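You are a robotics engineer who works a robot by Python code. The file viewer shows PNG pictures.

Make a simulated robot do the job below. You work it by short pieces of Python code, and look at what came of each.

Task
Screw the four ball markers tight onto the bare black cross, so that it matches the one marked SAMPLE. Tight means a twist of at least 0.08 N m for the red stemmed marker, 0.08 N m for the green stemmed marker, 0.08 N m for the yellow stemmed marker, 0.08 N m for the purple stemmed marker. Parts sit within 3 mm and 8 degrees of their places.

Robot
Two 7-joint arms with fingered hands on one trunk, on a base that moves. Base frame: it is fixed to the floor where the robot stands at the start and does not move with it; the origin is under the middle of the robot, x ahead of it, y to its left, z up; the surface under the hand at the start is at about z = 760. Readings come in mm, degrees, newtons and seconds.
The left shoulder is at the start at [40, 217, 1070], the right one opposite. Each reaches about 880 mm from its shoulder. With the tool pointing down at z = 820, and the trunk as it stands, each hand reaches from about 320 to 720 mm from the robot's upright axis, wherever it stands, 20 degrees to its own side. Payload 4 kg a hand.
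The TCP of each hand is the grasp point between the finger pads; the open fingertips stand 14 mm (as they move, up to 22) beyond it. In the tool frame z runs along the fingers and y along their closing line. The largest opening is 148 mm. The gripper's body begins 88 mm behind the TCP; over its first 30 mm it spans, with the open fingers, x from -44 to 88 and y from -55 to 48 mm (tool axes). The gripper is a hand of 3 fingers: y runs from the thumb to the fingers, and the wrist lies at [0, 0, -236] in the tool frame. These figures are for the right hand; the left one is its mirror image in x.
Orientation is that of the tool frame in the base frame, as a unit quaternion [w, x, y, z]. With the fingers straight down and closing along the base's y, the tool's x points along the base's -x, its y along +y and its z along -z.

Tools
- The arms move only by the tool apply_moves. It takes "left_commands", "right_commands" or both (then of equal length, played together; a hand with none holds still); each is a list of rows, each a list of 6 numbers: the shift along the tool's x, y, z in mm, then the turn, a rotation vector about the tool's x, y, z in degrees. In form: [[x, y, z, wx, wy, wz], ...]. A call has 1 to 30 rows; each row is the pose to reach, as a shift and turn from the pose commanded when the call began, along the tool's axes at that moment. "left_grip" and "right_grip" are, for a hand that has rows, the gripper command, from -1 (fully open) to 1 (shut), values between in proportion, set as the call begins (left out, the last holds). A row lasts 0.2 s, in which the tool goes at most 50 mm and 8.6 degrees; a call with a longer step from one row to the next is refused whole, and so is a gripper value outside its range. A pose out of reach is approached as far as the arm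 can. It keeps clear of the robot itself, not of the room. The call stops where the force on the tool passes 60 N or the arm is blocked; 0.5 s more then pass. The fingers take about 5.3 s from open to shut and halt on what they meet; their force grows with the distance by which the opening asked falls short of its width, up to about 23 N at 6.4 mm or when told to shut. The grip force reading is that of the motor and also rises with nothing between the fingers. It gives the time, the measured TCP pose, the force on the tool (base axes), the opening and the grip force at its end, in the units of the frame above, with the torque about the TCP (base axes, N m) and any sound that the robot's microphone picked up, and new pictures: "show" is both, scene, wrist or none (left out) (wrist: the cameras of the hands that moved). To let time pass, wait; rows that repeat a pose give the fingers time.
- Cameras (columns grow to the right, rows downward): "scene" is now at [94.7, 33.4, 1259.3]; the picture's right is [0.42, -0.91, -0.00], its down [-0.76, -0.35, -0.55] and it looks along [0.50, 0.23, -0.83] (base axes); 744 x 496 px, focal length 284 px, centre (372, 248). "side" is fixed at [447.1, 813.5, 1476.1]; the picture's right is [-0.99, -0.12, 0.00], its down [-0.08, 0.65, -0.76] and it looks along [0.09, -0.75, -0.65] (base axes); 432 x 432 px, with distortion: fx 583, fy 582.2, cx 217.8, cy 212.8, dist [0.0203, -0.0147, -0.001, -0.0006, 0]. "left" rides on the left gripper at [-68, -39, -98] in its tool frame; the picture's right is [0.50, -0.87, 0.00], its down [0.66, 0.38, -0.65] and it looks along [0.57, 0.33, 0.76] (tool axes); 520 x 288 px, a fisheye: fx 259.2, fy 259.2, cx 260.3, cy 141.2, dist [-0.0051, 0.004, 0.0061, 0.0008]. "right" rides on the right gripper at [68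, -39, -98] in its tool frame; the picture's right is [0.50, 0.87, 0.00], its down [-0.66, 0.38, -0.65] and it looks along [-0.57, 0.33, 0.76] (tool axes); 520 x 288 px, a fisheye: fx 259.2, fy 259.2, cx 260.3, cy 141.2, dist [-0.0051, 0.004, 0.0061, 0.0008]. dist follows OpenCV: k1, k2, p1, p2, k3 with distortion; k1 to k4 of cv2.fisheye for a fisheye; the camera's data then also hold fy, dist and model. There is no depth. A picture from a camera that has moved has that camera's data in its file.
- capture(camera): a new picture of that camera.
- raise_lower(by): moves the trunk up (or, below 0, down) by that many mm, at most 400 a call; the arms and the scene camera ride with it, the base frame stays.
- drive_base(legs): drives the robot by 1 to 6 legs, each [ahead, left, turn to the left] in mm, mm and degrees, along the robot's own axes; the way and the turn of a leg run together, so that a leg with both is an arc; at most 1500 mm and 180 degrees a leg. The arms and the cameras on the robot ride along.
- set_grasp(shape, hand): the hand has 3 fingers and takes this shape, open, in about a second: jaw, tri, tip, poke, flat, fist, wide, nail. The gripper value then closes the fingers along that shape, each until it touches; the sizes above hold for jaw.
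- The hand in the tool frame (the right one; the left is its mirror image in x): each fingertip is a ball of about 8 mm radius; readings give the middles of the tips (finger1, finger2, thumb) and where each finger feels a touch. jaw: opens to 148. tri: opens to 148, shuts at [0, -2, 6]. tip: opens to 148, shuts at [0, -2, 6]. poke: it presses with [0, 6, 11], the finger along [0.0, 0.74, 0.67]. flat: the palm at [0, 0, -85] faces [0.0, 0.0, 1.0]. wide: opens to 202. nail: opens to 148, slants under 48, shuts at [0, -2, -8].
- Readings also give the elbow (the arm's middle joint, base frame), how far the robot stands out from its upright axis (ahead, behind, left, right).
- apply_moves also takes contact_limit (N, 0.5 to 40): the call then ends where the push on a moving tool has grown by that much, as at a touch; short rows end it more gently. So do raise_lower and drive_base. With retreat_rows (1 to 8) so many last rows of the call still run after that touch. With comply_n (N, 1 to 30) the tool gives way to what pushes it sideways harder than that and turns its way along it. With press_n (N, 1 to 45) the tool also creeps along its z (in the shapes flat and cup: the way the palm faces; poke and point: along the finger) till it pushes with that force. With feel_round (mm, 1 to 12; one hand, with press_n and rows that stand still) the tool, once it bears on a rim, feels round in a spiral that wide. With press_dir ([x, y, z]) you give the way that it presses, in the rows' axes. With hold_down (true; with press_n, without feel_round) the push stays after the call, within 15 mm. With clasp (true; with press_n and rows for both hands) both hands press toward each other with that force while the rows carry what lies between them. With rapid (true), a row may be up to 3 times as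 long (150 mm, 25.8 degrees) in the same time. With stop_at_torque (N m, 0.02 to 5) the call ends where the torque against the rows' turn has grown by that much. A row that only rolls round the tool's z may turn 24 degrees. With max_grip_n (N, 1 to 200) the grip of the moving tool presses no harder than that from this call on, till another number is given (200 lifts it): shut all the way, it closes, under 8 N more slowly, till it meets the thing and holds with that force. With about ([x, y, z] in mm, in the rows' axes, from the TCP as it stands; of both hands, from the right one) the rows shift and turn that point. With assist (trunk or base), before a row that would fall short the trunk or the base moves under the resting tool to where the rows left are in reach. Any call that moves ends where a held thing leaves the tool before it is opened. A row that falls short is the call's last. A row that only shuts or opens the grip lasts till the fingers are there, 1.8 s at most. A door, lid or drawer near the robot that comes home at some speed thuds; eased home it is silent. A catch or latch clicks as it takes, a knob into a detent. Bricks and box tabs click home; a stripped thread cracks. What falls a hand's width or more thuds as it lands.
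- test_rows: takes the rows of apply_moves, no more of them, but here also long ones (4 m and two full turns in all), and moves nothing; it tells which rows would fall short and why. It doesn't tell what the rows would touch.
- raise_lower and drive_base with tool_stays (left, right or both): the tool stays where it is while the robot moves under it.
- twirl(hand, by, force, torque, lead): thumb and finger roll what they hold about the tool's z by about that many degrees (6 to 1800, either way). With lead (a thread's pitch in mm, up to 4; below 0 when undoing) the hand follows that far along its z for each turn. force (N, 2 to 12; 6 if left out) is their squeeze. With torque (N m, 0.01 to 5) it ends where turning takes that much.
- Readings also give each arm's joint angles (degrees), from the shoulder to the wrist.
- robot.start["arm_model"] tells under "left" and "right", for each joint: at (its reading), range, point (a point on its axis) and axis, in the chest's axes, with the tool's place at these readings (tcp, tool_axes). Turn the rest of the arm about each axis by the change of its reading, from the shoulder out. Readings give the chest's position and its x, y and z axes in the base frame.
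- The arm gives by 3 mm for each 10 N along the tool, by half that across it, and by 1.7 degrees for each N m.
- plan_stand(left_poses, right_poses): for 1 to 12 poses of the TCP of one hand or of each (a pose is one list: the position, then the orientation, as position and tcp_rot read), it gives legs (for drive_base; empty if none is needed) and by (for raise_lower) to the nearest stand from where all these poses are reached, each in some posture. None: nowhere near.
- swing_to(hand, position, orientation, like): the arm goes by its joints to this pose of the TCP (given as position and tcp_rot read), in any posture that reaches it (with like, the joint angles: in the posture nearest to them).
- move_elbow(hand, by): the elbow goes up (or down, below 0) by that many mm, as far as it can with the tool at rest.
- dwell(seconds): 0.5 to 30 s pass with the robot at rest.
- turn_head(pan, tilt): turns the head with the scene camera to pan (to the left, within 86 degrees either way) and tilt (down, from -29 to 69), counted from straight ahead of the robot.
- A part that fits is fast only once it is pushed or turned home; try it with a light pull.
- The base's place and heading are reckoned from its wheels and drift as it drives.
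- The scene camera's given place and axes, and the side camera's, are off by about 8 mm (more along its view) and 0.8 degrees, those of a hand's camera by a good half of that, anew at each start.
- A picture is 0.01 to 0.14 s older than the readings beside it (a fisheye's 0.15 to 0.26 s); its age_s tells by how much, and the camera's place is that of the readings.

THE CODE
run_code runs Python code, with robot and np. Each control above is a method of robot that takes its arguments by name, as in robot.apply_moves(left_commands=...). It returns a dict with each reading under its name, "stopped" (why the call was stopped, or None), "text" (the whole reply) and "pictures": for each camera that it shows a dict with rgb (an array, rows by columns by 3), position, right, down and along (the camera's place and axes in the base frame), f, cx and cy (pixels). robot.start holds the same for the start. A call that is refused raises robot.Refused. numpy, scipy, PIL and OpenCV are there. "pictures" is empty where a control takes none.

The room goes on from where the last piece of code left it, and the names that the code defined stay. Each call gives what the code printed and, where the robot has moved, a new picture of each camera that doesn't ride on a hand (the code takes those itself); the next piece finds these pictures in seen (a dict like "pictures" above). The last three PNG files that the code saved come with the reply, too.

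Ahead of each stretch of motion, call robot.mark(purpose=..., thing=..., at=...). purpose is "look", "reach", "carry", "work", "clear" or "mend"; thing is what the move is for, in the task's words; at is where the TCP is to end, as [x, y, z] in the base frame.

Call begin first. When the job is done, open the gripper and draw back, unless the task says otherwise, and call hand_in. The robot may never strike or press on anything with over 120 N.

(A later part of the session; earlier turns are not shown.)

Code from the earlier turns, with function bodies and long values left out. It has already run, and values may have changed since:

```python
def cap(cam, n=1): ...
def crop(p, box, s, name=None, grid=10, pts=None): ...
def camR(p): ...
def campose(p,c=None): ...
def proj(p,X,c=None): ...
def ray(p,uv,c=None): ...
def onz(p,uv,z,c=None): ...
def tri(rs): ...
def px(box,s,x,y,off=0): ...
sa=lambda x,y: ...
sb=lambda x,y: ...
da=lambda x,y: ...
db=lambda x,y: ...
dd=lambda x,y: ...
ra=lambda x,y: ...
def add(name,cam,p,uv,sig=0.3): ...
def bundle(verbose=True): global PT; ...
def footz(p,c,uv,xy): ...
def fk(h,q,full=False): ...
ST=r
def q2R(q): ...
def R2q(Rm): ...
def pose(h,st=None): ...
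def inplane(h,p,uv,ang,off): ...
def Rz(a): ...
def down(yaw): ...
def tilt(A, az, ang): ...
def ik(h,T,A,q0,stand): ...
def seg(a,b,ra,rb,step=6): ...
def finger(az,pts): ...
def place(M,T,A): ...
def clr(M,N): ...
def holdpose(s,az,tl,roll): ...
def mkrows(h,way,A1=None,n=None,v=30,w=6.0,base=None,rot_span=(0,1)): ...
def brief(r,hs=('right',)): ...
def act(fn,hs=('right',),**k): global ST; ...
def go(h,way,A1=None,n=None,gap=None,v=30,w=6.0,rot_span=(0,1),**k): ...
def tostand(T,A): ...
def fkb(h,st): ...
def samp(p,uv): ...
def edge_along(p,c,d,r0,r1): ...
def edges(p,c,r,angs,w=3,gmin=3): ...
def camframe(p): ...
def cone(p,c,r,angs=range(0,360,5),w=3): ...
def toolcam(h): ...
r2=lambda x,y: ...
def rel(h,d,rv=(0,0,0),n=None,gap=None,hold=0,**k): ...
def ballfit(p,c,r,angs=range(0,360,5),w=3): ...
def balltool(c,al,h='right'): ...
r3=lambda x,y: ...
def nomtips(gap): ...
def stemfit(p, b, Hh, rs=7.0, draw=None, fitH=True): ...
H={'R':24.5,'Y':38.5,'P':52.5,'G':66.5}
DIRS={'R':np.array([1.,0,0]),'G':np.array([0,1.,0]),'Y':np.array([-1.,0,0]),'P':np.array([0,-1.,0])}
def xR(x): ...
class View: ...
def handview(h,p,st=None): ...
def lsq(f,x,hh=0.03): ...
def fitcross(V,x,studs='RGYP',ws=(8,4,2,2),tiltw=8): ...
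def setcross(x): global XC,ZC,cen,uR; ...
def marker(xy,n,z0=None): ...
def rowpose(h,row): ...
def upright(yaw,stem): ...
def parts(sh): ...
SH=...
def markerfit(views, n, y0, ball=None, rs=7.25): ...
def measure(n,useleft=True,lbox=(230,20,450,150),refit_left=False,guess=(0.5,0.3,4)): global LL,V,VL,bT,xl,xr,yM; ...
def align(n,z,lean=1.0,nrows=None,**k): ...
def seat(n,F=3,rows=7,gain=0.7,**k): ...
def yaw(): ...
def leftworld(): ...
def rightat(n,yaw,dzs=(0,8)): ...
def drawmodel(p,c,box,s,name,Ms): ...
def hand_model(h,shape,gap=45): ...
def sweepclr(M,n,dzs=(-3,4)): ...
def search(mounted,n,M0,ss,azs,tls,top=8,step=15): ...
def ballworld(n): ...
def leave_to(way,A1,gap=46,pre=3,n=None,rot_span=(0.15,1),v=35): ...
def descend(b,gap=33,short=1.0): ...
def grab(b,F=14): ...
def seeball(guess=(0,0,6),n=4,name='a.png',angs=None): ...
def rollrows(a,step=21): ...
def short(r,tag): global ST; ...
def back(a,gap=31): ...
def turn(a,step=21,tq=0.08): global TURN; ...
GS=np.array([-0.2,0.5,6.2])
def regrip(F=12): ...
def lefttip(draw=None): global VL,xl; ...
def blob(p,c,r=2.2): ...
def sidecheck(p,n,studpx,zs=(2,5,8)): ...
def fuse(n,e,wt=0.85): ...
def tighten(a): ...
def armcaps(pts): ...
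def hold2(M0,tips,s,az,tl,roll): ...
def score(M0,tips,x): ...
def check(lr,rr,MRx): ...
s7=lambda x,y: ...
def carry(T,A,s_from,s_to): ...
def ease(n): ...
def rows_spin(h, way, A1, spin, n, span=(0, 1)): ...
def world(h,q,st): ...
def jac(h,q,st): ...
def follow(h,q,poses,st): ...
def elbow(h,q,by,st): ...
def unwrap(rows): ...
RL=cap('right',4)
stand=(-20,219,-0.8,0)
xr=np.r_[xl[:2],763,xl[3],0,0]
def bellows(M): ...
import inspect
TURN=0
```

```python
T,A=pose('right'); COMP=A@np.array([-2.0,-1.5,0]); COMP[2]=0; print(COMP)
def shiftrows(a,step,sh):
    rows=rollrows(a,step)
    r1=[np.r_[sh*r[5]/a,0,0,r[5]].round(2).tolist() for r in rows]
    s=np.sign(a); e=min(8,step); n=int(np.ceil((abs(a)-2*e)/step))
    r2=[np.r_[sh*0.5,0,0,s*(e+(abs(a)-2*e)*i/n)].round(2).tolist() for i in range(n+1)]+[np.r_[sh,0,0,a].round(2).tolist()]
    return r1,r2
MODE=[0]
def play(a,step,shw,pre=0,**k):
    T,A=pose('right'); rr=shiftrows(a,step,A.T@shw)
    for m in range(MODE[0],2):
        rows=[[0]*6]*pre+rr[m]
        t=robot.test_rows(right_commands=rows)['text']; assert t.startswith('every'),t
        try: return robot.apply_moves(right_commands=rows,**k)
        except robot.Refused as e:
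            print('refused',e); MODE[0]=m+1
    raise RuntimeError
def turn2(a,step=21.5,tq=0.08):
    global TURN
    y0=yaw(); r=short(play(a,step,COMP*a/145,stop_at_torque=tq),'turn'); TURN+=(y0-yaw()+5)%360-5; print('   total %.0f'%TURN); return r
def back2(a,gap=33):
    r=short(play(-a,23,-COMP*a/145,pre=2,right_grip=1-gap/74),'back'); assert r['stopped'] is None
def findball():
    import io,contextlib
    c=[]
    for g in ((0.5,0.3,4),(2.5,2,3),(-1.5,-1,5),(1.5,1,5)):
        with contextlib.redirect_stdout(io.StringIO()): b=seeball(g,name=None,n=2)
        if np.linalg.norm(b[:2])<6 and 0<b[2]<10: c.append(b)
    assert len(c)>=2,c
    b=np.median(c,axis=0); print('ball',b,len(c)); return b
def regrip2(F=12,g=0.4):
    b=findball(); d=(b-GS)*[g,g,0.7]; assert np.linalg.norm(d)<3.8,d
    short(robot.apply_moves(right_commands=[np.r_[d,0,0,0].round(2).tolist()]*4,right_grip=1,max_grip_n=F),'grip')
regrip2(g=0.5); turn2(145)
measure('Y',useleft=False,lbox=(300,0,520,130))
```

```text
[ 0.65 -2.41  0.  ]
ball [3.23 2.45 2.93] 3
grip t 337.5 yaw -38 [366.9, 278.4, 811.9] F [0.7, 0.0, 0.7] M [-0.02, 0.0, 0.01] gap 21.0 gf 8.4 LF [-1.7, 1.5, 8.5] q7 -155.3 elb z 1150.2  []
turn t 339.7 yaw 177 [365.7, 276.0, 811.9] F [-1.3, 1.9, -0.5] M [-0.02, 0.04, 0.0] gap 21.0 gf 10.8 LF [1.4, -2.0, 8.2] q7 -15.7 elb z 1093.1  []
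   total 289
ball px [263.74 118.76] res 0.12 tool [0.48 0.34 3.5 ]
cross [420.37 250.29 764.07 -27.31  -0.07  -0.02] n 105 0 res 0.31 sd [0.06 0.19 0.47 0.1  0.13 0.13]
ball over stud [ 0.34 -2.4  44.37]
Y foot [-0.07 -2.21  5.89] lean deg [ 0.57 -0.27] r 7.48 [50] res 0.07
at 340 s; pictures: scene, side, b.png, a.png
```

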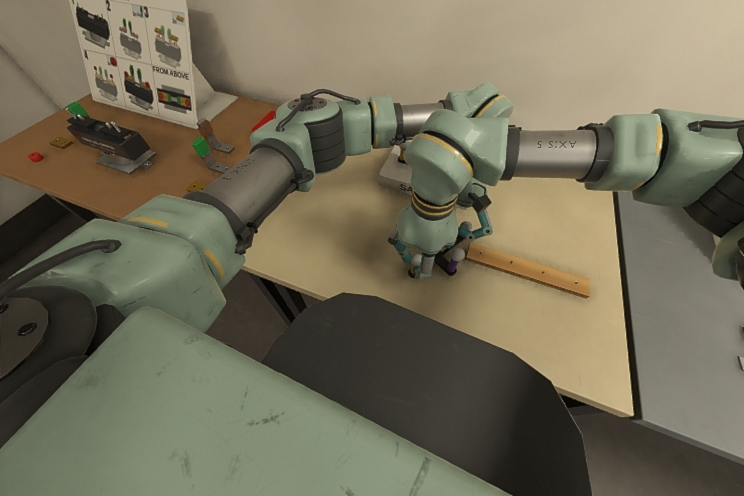

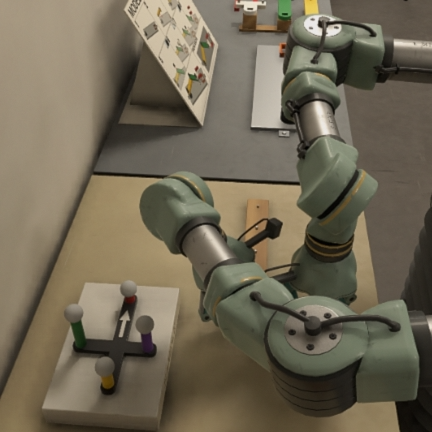

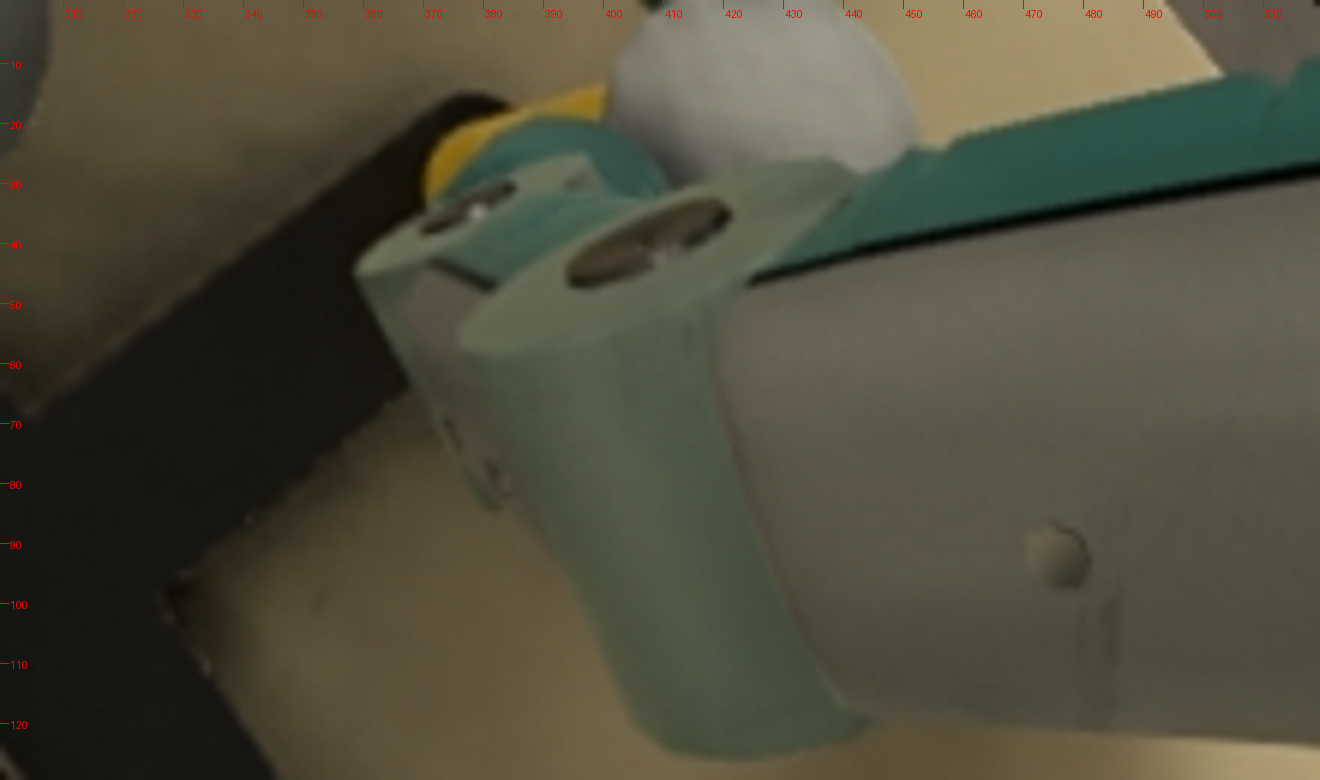

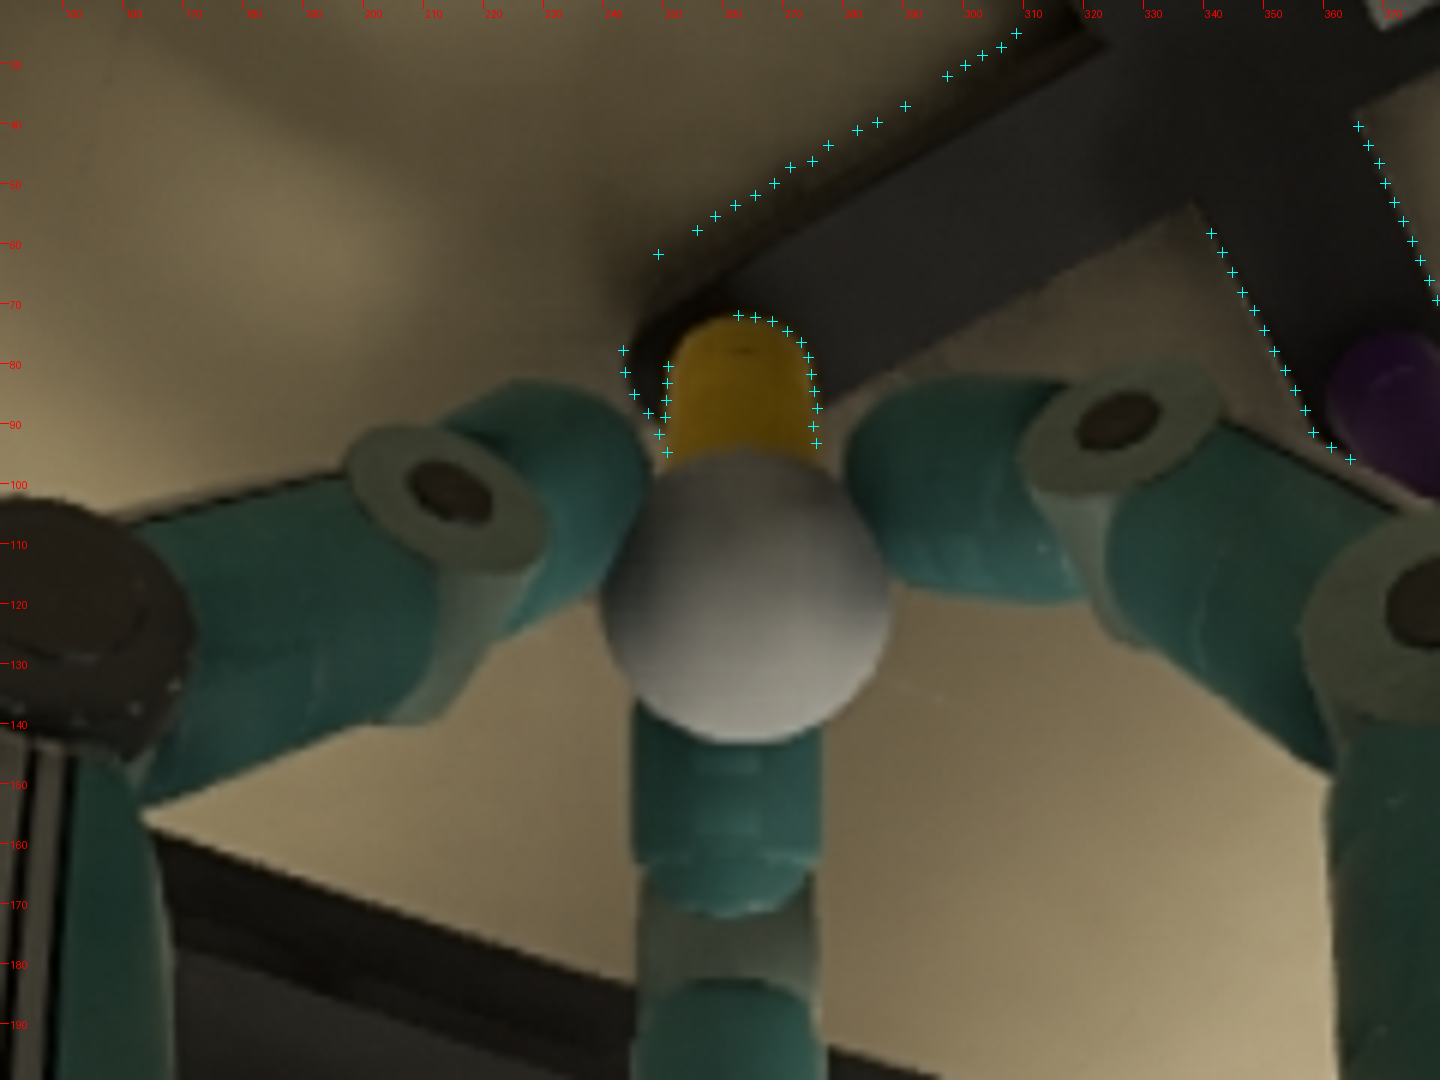

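```python
def meas2(n='Y'):
    global xr
    import io,contextlib
    b=findball(); T,A=pose('right'); B=T+A@b
    V=handview('right',RL); best=None
    for dy in (-1.5,0,1.5):
        x0=np.r_[0,0,763.8,xr[3]+dy,0,0]; x0[:2]=(B-xR(x0)@(DIRS[n]*SH['RGYP'.index(n)]))[:2]
        with contextlib.redirect_stdout(io.StringIO()): x=fitcross(V,x0,tiltw=3)
        sc=(np.abs(V.res(x,SH))<0.5).sum()
        if best is None or sc>best[0]: best=(sc,x)
    xr=best[1]
    return measure(n,useleft=False,lbox=(300,0,520,130),guess=b)
meas2()
assert abs(yM[0])<1.2 and abs(yM[1])<1.2
for i in range(3):
    back2(145); regrip2(); r=turn2(145)
    if r['stopped']: break
meas2(); lefttip()
```

```text
ball [0.47 0.37 3.55] 4
ball px [263.76 118.72] res 0.12 tool [0.47 0.35 3.55]
cross [419.02 248.02 765.19 -27.22   0.05   0.01] n 137 0 res 0.25 sd [0.06 0.14 0.27 0.09 0.13 0.13]
ball over stud [ 0.44  0.4  43.13]
Y foot [0.06 0.48 4.64] lean deg [ 0.52 -0.11] r 7.50 [51] res 0.08
back t 343.2 yaw -38 [366.3, 278.5, 812.8] F [-0.4, -0.1, -0.5] M [-0.01, 0.03, 0.01] gap 32.1 gf 0.1 LF [-1.1, 0.1, 7.2] q7 -155.0 elb z 1154.6  []
ball [-3.02  0.24  5.48] 4
grip t 344.4 yaw -38 [365.7, 277.2, 812.3] F [0.0, 0.4, 0.0] M [-0.03, 0.0, -0.02] gap 19.0 gf 8.7 LF [-1.0, 1.4, 8.2] q7 -155.2 elb z 1155.0  []
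turn t 346.5 yaw 177 [367.6, 274.5, 813.5] F [2.3, 0.0, 0.1] M [0.03, -0.01, 0.02] gap 18.4 gf 12.6 LF [-1.2, -0.4, 8.6] q7 -15.5 elb z 1095.7  []
   total 435
back t 350.4 yaw -38 [366.5, 277.7, 813.2] F [-0.6, -0.3, 0.0] M [0.01, -0.01, -0.01] gap 31.4 gf 0.0 LF [0.4, -1.7, 6.7] q7 -155.4 elb z 1152.8  []
ball [-3.55 -1.05  7.46] 3
grip t 351.4 yaw -38 [367.8, 276.2, 810.1] F [-0.2, -0.7, -0.9] M [-0.02, -0.01, 0.0] gap 19.5 gf 8.8 LF [0.1, -0.8, 8.2] q7 -155.4 elb z 1151.5  []
turn t 354.0 yaw 177 [367.8, 274.7, 810.6] F [-1.1, 0.5, -0.7] M [-0.02, 0.0, 0.01] gap 20.8 gf 8.5 LF [0.1, 0.7, 9.3] q7 -15.5 elb z 1098.2  []
   total 579
back t 358.0 yaw -38 [368.2, 276.5, 809.1] F [0.6, 0.0, 0.1] M [-0.01, -0.02, -0.04] gap 31.8 gf 0.1 LF [0.2, 1.3, 7.9] q7 -155.4 elb z 1151.4  []
ball [-1.15  0.72  5.9 ] 4
grip t 360.7 yaw -38 [367.1, 276.2, 809.6] F [0.2, -0.3, 0.0] M [0.01, 0.0, 0.0] gap 21.3 gf 12.2 LF [-0.5, 1.3, 8.5] q7 -155.5 elb z 1153.9  []
turn t 362.9 yaw 177 [370.0, 273.6, 811.1] F [-1.5, 1.2, -0.7] M [0.03, 0.0, -0.01] gap 21.5 gf 12.4 LF [0.3, -1.8, 7.5] q7 -15.3 elb z 1097.6  []
   total 724
ball [-0.75  0.98  3.59] 4
ball px [263.59 120.86] res 0.13 tool [-0.74  0.98  3.57]
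cross [422.18 245.1  764.46 -26.8    0.04   0.01] n 115 0 res 0.25 sd [0.08 0.2  0.39 0.09 0.13 0.13]
ball over stud [ 0.39  0.75 43.03]
Y foot [-0.28  0.69  4.55] lean deg [0.96 0.12] r 7.66 [45] res 0.07
(np.int64(174), array([423.09, 250.29, 760.27, -26.48,  -0.04,   0.03])) left tip in cross frame [31.51 -2.42 19.  ] [0.2, 0.6, 5.4] [452.2 234.7 784.3]
at 363 s; pictures: scene, side, b.png, a.png
```

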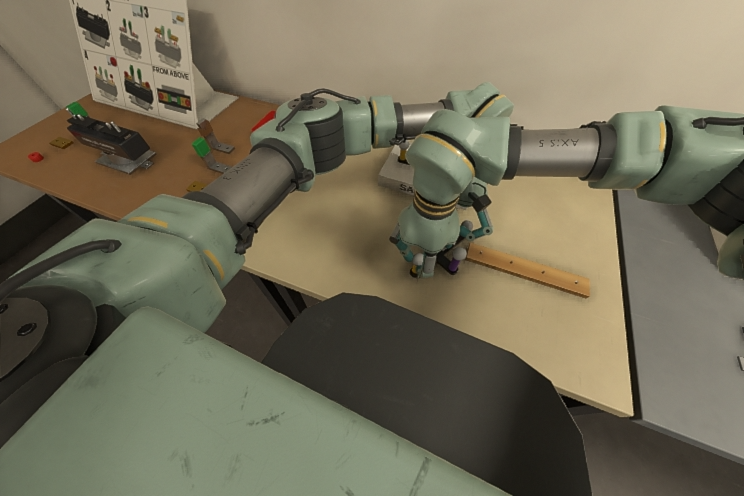

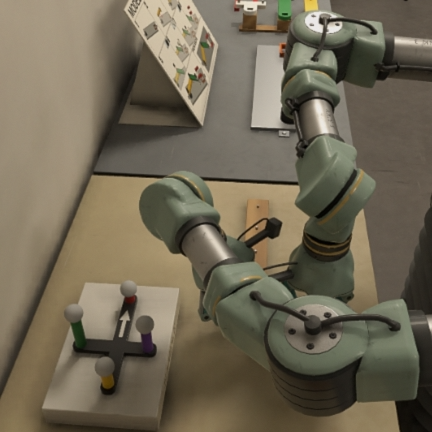

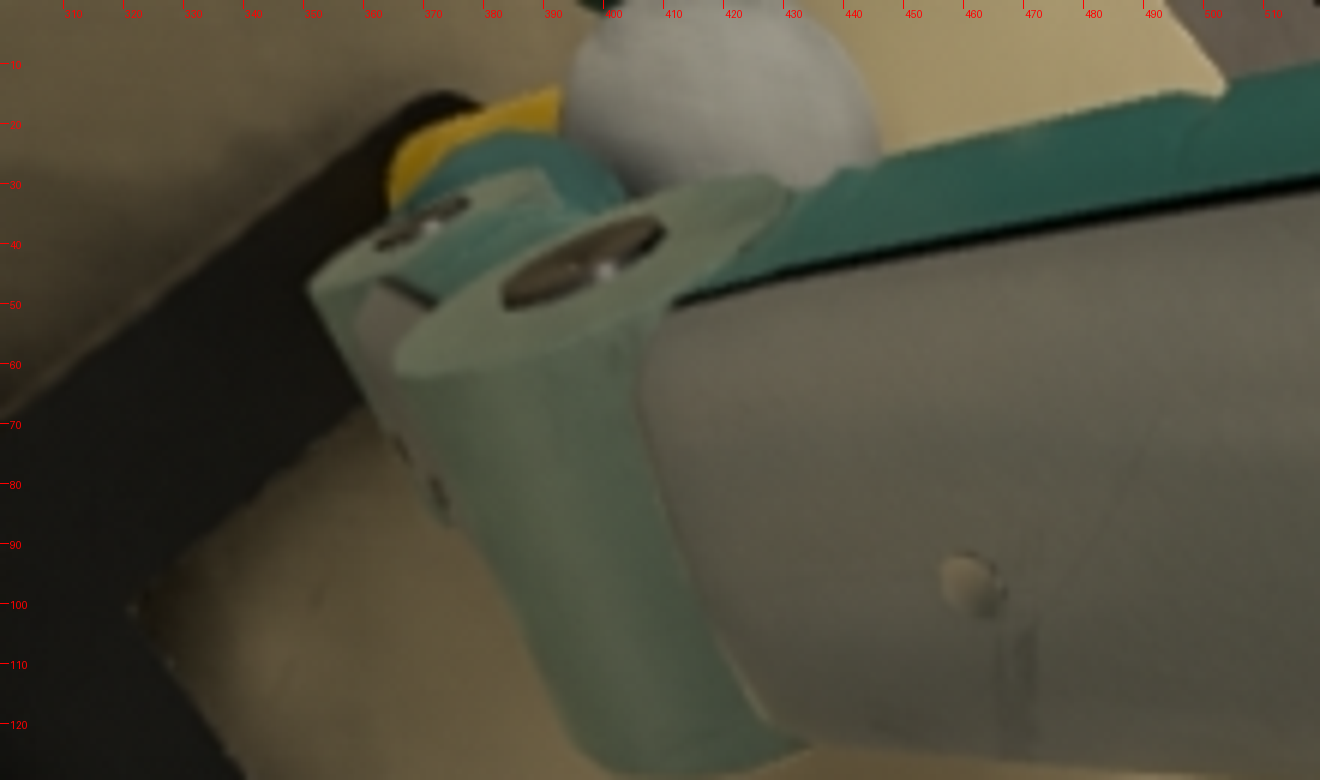

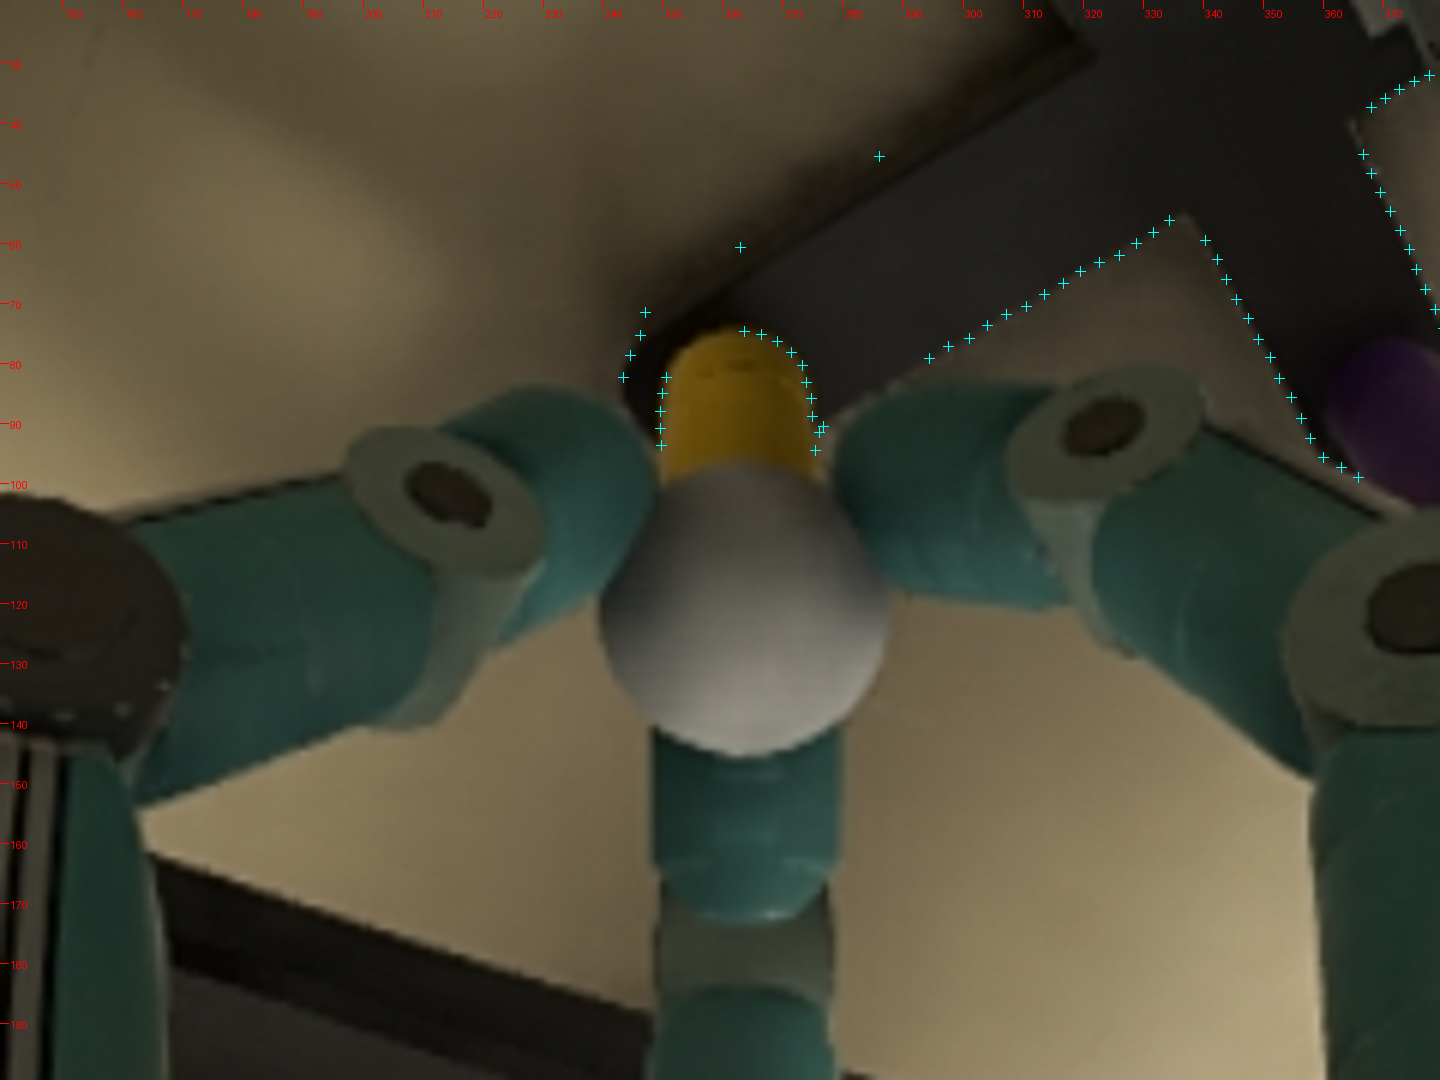

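```python
back2(145); COMP=np.array([-0.2,-1.5,0])
for i in range(4):
    regrip2(); r=turn2(145,21.5 if i<3 else 14,0.08 if i<3 else 0.065)
    if r['stopped']: break
    back2(145)
meas2(); lefttip()
```

```text
back t 367.1 yaw -38 [368.7, 277.5, 811.5] F [0.3, 0.0, 1.4] M [-0.02, -0.01, -0.03] gap 32.8 gf 0.1 LF [0.8, -0.8, 8.4] q7 -155.4 elb z 1155.8  []
ball [-3.81 -1.37  6.2 ] 3
grip t 368.4 yaw -38 [368.0, 275.6, 811.2] F [0.2, 0.2, -0.4] M [0.01, -0.02, 0.05] gap 21.9 gf 8.5 LF [1.1, -0.4, 6.5] q7 -155.2 elb z 1155.9  []
turn t 370.6 yaw 177 [368.9, 272.8, 809.6] F [1.0, -0.6, 0.7] M [0.02, -0.01, 0.02] gap 21.5 gf 8.2 LF [-0.5, -0.8, 6.9] q7 -15.6 elb z 1095.0  []
   total 869
back t 373.8 yaw -38 [368.3, 275.0, 812.9] F [-0.9, 0.0, 0.8] M [0.01, 0.02, 0.0] gap 32.9 gf 0.0 LF [-1.2, 0.4, 8.2] q7 -155.8 elb z 1156.0  []
ball [-1.78  0.08  6.32] 4
grip t 375.8 yaw -38 [368.3, 273.5, 811.1] F [-1.4, 0.2, -0.9] M [-0.01, 0.01, 0.0] gap 22.8 gf 11.3 LF [-0.7, 0.0, 7.3] q7 -155.7 elb z 1156.0  []
turn t 377.9 yaw 177 [366.7, 272.3, 810.0] F [-2.4, 1.0, -0.1] M [0.0, 0.02, 0.01] gap 23.0 gf 11.8 LF [0.1, 0.2, 7.5] q7 -15.5 elb z 1099.2  []
   total 1014
back t 381.0 yaw -38 [367.2, 272.9, 811.5] F [-0.6, 0.5, 0.0] M [-0.03, -0.01, -0.01] gap 33.6 gf 0.0 LF [0.8, -1.4, 8.0] q7 -155.5 elb z 1156.3  []
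ball [-1.26  0.94  6.2 ] 4
grip t 383.5 yaw -38 [369.2, 274.3, 810.5] F [-1.0, -1.1, -0.2] M [0.0, 0.03, -0.04] gap 22.9 gf 12.1 LF [0.2, 0.8, 8.6] q7 -155.6 elb z 1152.7  []
turn t 385.6 yaw 177 [368.7, 272.0, 810.8] F [0.4, 1.1, 0.3] M [0.03, -0.02, 0.02] gap 22.4 gf 12.7 LF [0.4, -1.2, 7.6] q7 -15.5 elb z 1098.5  []
   total 1159
back t 388.9 yaw -38 [369.4, 274.7, 811.8] F [-0.4, 0.4, -0.8] M [0.0, 0.0, 0.02] gap 31.9 gf 0.0 LF [1.7, -0.8, 7.0] q7 -155.8 elb z 1158.0  []
ball [-1.74 -0.24  6.69] 4
grip t 390.6 yaw -38 [369.4, 274.5, 811.3] F [-0.3, -0.1, -0.7] M [-0.02, 0.0, -0.01] gap 20.1 gf 8.2 LF [1.7, -1.5, 6.9] q7 -155.6 elb z 1152.3  []
turn t 393.5 yaw 177 [370.0, 272.6, 810.2] F [0.1, 0.2, 0.9] M [0.0, 0.01, 0.05] gap 20.0 gf 10.6 LF [0.9, -0.3, 9.3] q7 -15.2 elb z 1100.5  []
   total 1304
back t 396.8 yaw -38 [370.2, 272.9, 811.5] F [0.7, 0.1, 0.5] M [0.01, -0.04, -0.01] gap 30.3 gf 0.0 LF [-0.9, -0.9, 7.7] q7 -156.1 elb z 1153.8  []
ball [-1.02 -0.03  7.59] 4
ball px [261.65 115.9 ] res 0.16 tool [-0.95 -0.02  7.47]
cross [426.32 246.63 762.97 -25.42  -0.17  -0.11] n 154 4 res 0.20 sd [0.19 0.07 0.24 0.06 0.11 0.13]
ball over stud [-0.79 -0.68 41.24]
Y foot [-1.07 -0.71  2.74] lean deg [0.41 0.05] r 7.56 [35] res 0.02
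(np.int64(169), array([422.52, 248.21, 763.57, -26.55,   0.24,  -0.04])) left tip in cross frame [28.93 -0.12 14.9 ] [-0.2, -1.0, 5.2] [451.6 235.1 782.6]
at 397 s; pictures: scene, side, b.png, a.png
```

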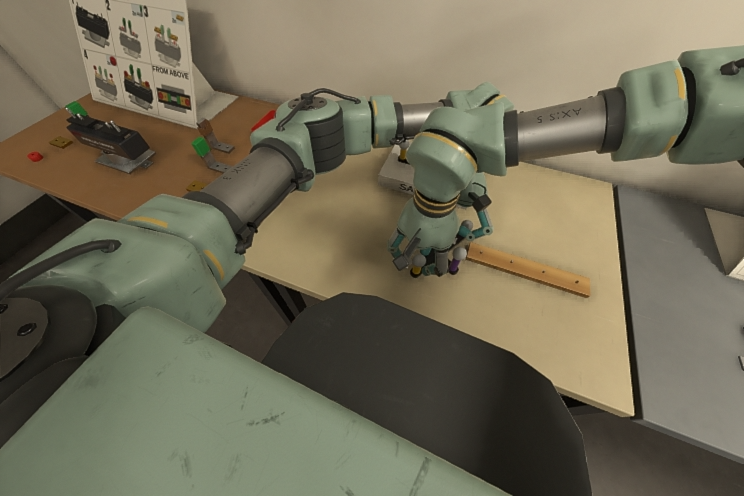

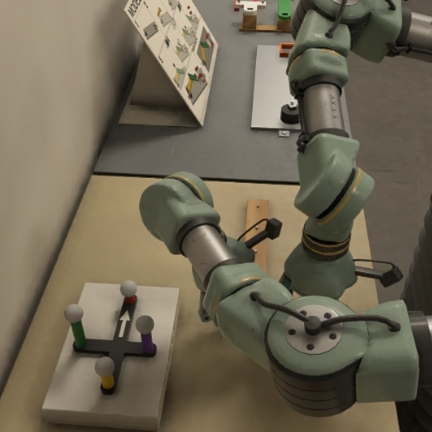

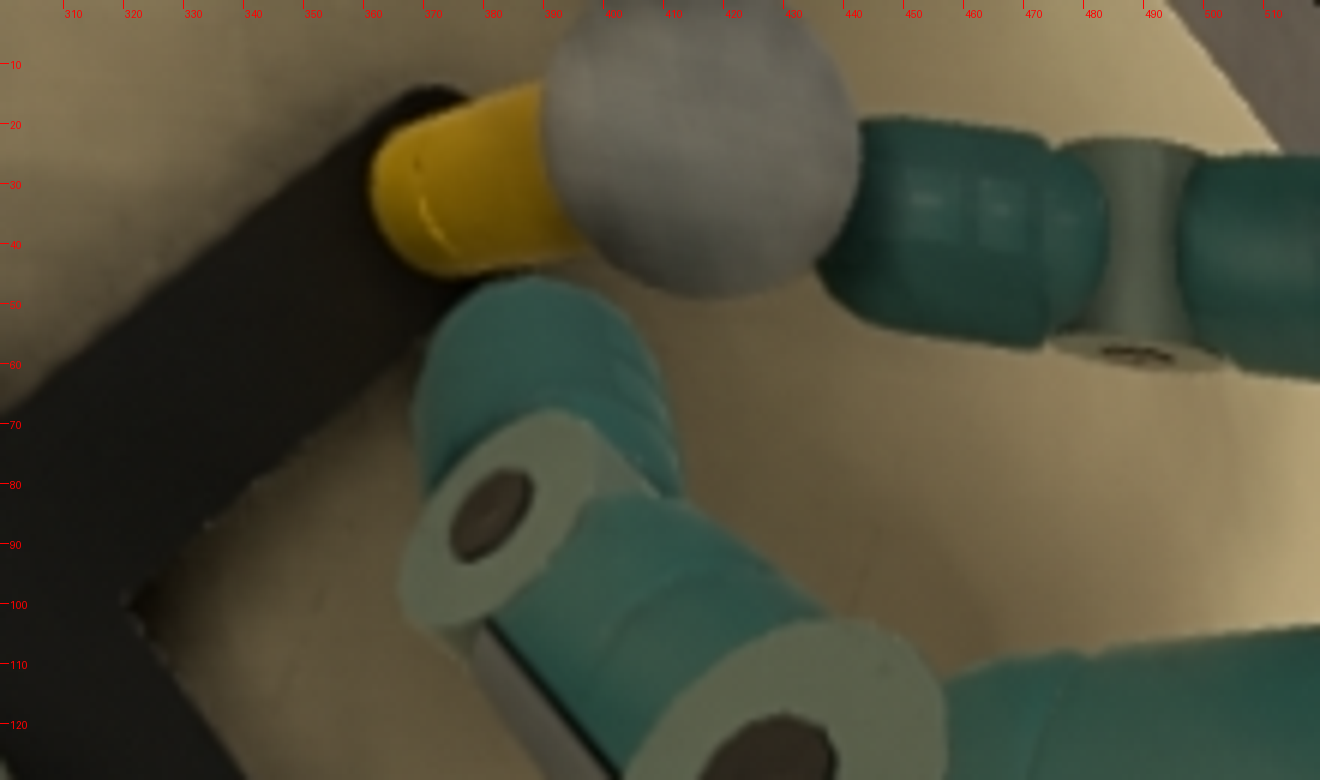

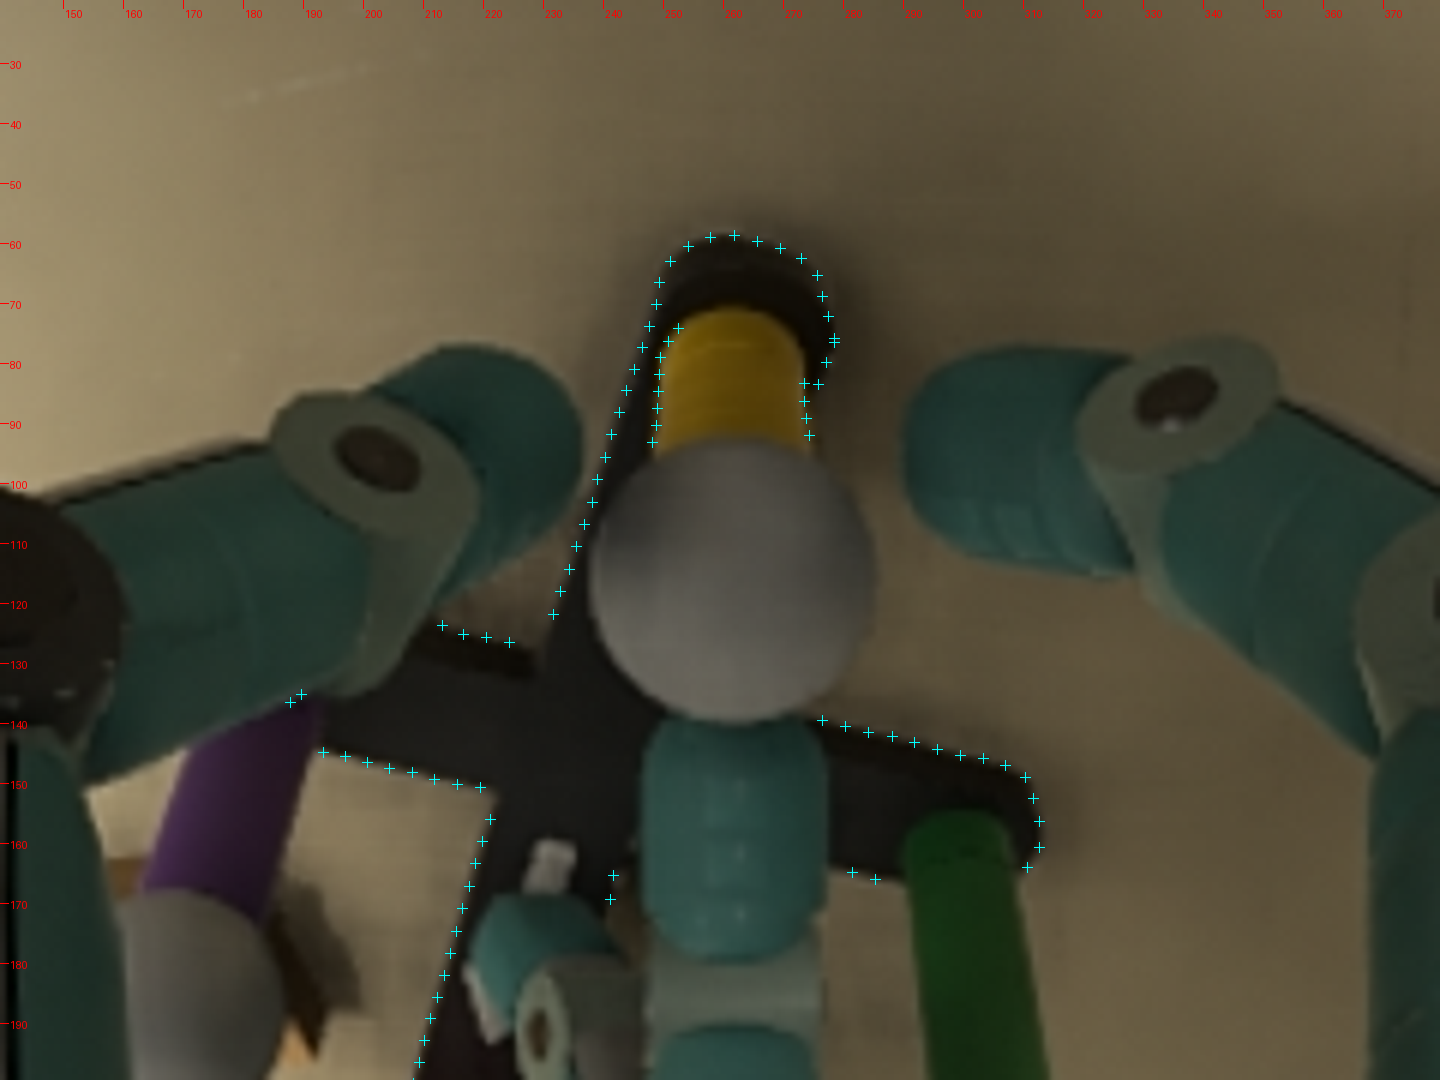

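```python
regrip2(14)
r=turn2(100,12,0.065)
if not r['stopped']:
    r=turn2(47,2.5,0.11)
short(robot.dwell(seconds=0.5),'dwell')
meas2()
```

```text
ball [-1.05  0.06  7.68] 4
grip t 398.2 yaw -38 [368.0, 273.8, 809.8] F [-0.3, -0.3, -0.2] M [-0.02, 0.05, 0.03] gap 19.2 gf 12.8 LF [0.2, -0.1, 8.6] q7 -155.8 elb z 1157.2  []
turn t 400.6 yaw -138 [370.2, 272.0, 810.5] F [-1.2, 0.3, 0.3] M [0.0, 0.03, 0.01] gap 19.7 gf 13.4 LF [0.4, 0.0, 8.3] q7 -58.1 elb z 1119.3  []
   total 1404
turn t 405.4 yaw -174 [370.5, 272.3, 810.4] F [-0.7, 1.7, -0.4] M [0.06, 0.0, 0.12] gap 19.0 gf 13.6 LF [1.5, -1.0, 7.4] q7 -23.8 elb z 1104.2 stopped in row 16 (right hand): the torque grew by the amount asked; the commanded pose is now the measured one []
   total 1440
dwell t 405.9 yaw -174 [370.4, 272.3, 810.4] F [-0.8, 0.9, 0.0] M [0.07, 0.01, 0.1] gap 19.0 gf 13.9 LF [1.6, -0.9, 6.9] q7 -23.7 elb z 1104.2  []
ball [-0.35 -0.09  5.33] 4
ball px [262.18 117.45] res 0.13 tool [-0.3  -0.1   5.25]
cross [423.75 244.5  764.27 -27.14   0.17   0.18] n 137 7 res 0.24 sd [0.05 0.15 0.29 0.07 0.14 0.13]
ball over stud [-0.52  0.38 40.64]
Y foot [-0.48  0.36  2.15] lean deg [-0.05  0.03] r 7.59 [49] res 0.05
at 406 s; pictures: scene, side, b.png, a.png
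```

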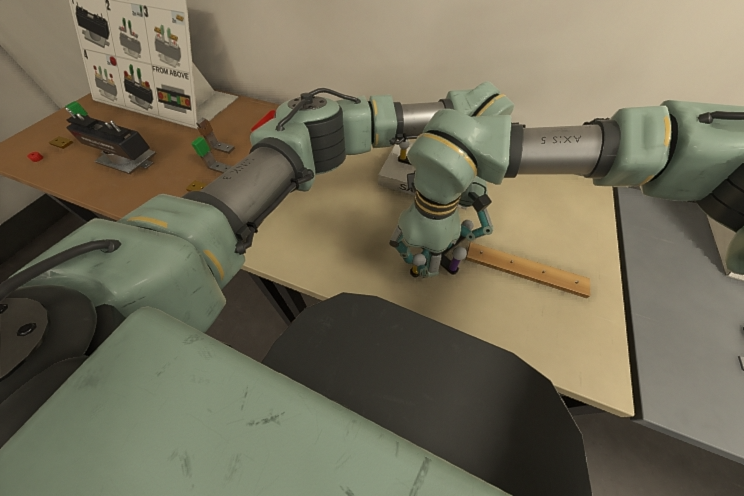

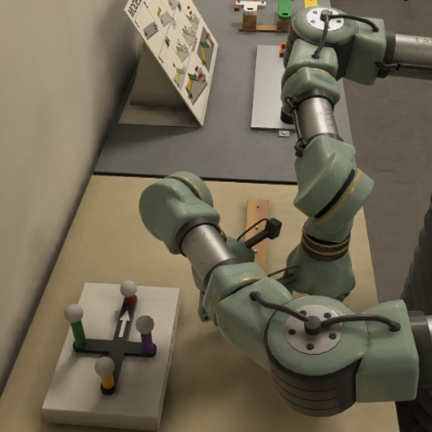

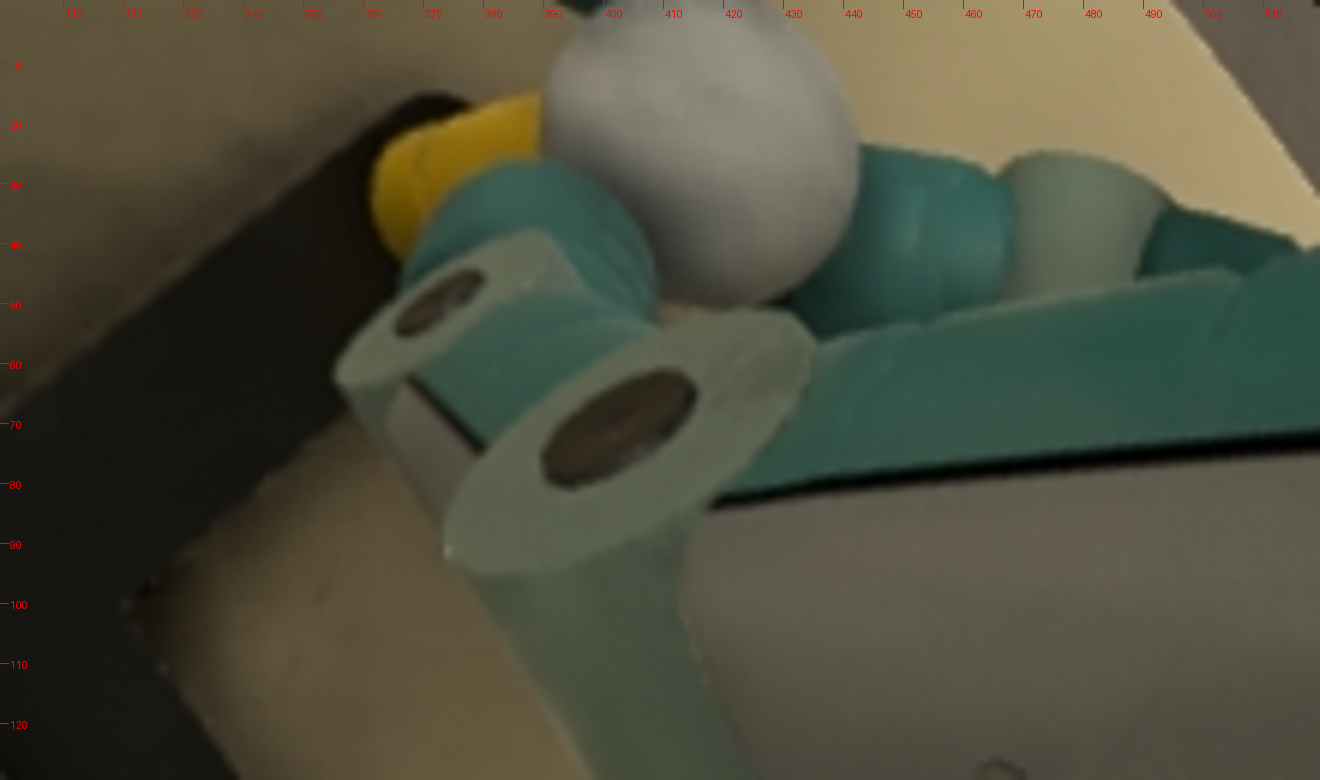

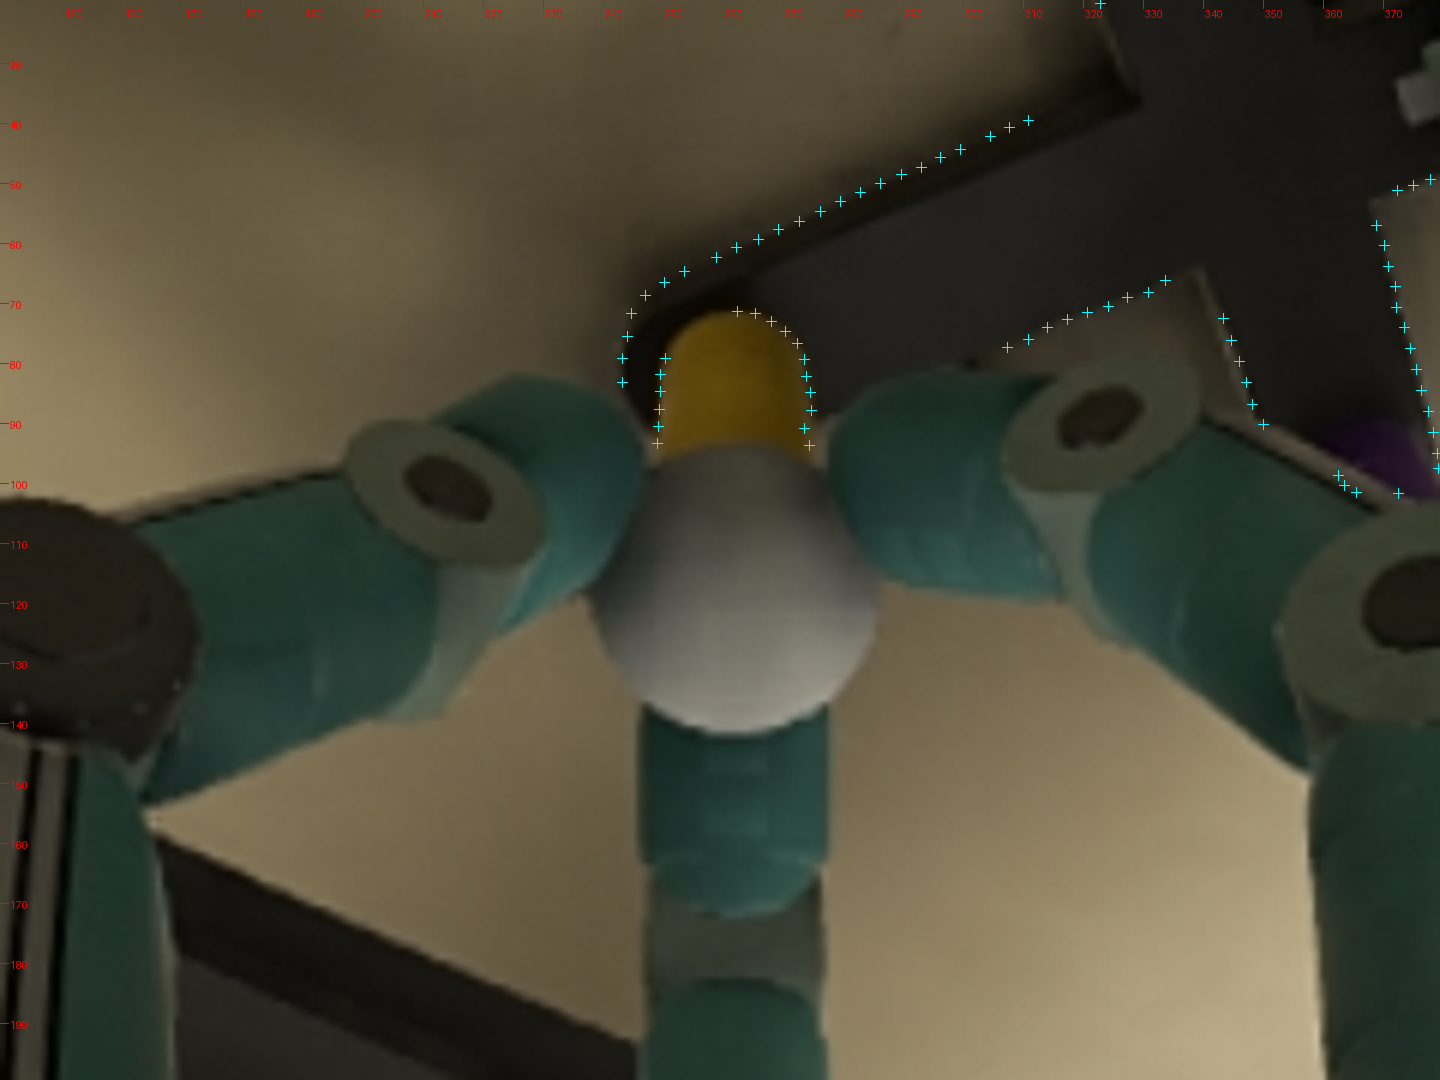

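```python
r=turn(4,1,0.045)
short(robot.dwell(seconds=0.5),'dwell')
print(H, stand)
```

```text
turn t 407.4 yaw -177 [370.4, 272.3, 810.3] F [-0.5, 1.4, 0.5] M [0.02, -0.01, 0.16] gap 19.6 gf 14.5 LF [1.3, -0.4, 7.2] q7 -21.5 elb z 1103.1 stopped in row 4 (right hand): the torque grew by the amount asked; the commanded pose is now the measured one []
   total 1443
dwell t 407.9 yaw -177 [370.3, 272.3, 810.3] F [-1.2, 1.9, -1.0] M [0.03, -0.02, 0.14] gap 19.6 gf 13.4 LF [2.0, -1.2, 8.1] q7 -21.5 elb z 1104.9  []
{'R': 24.5, 'Y': 38.5, 'P': 52.5, 'G': 67.0} (-20, 219, -0.8, 0)
at 408 s; pictures: scene, side
```

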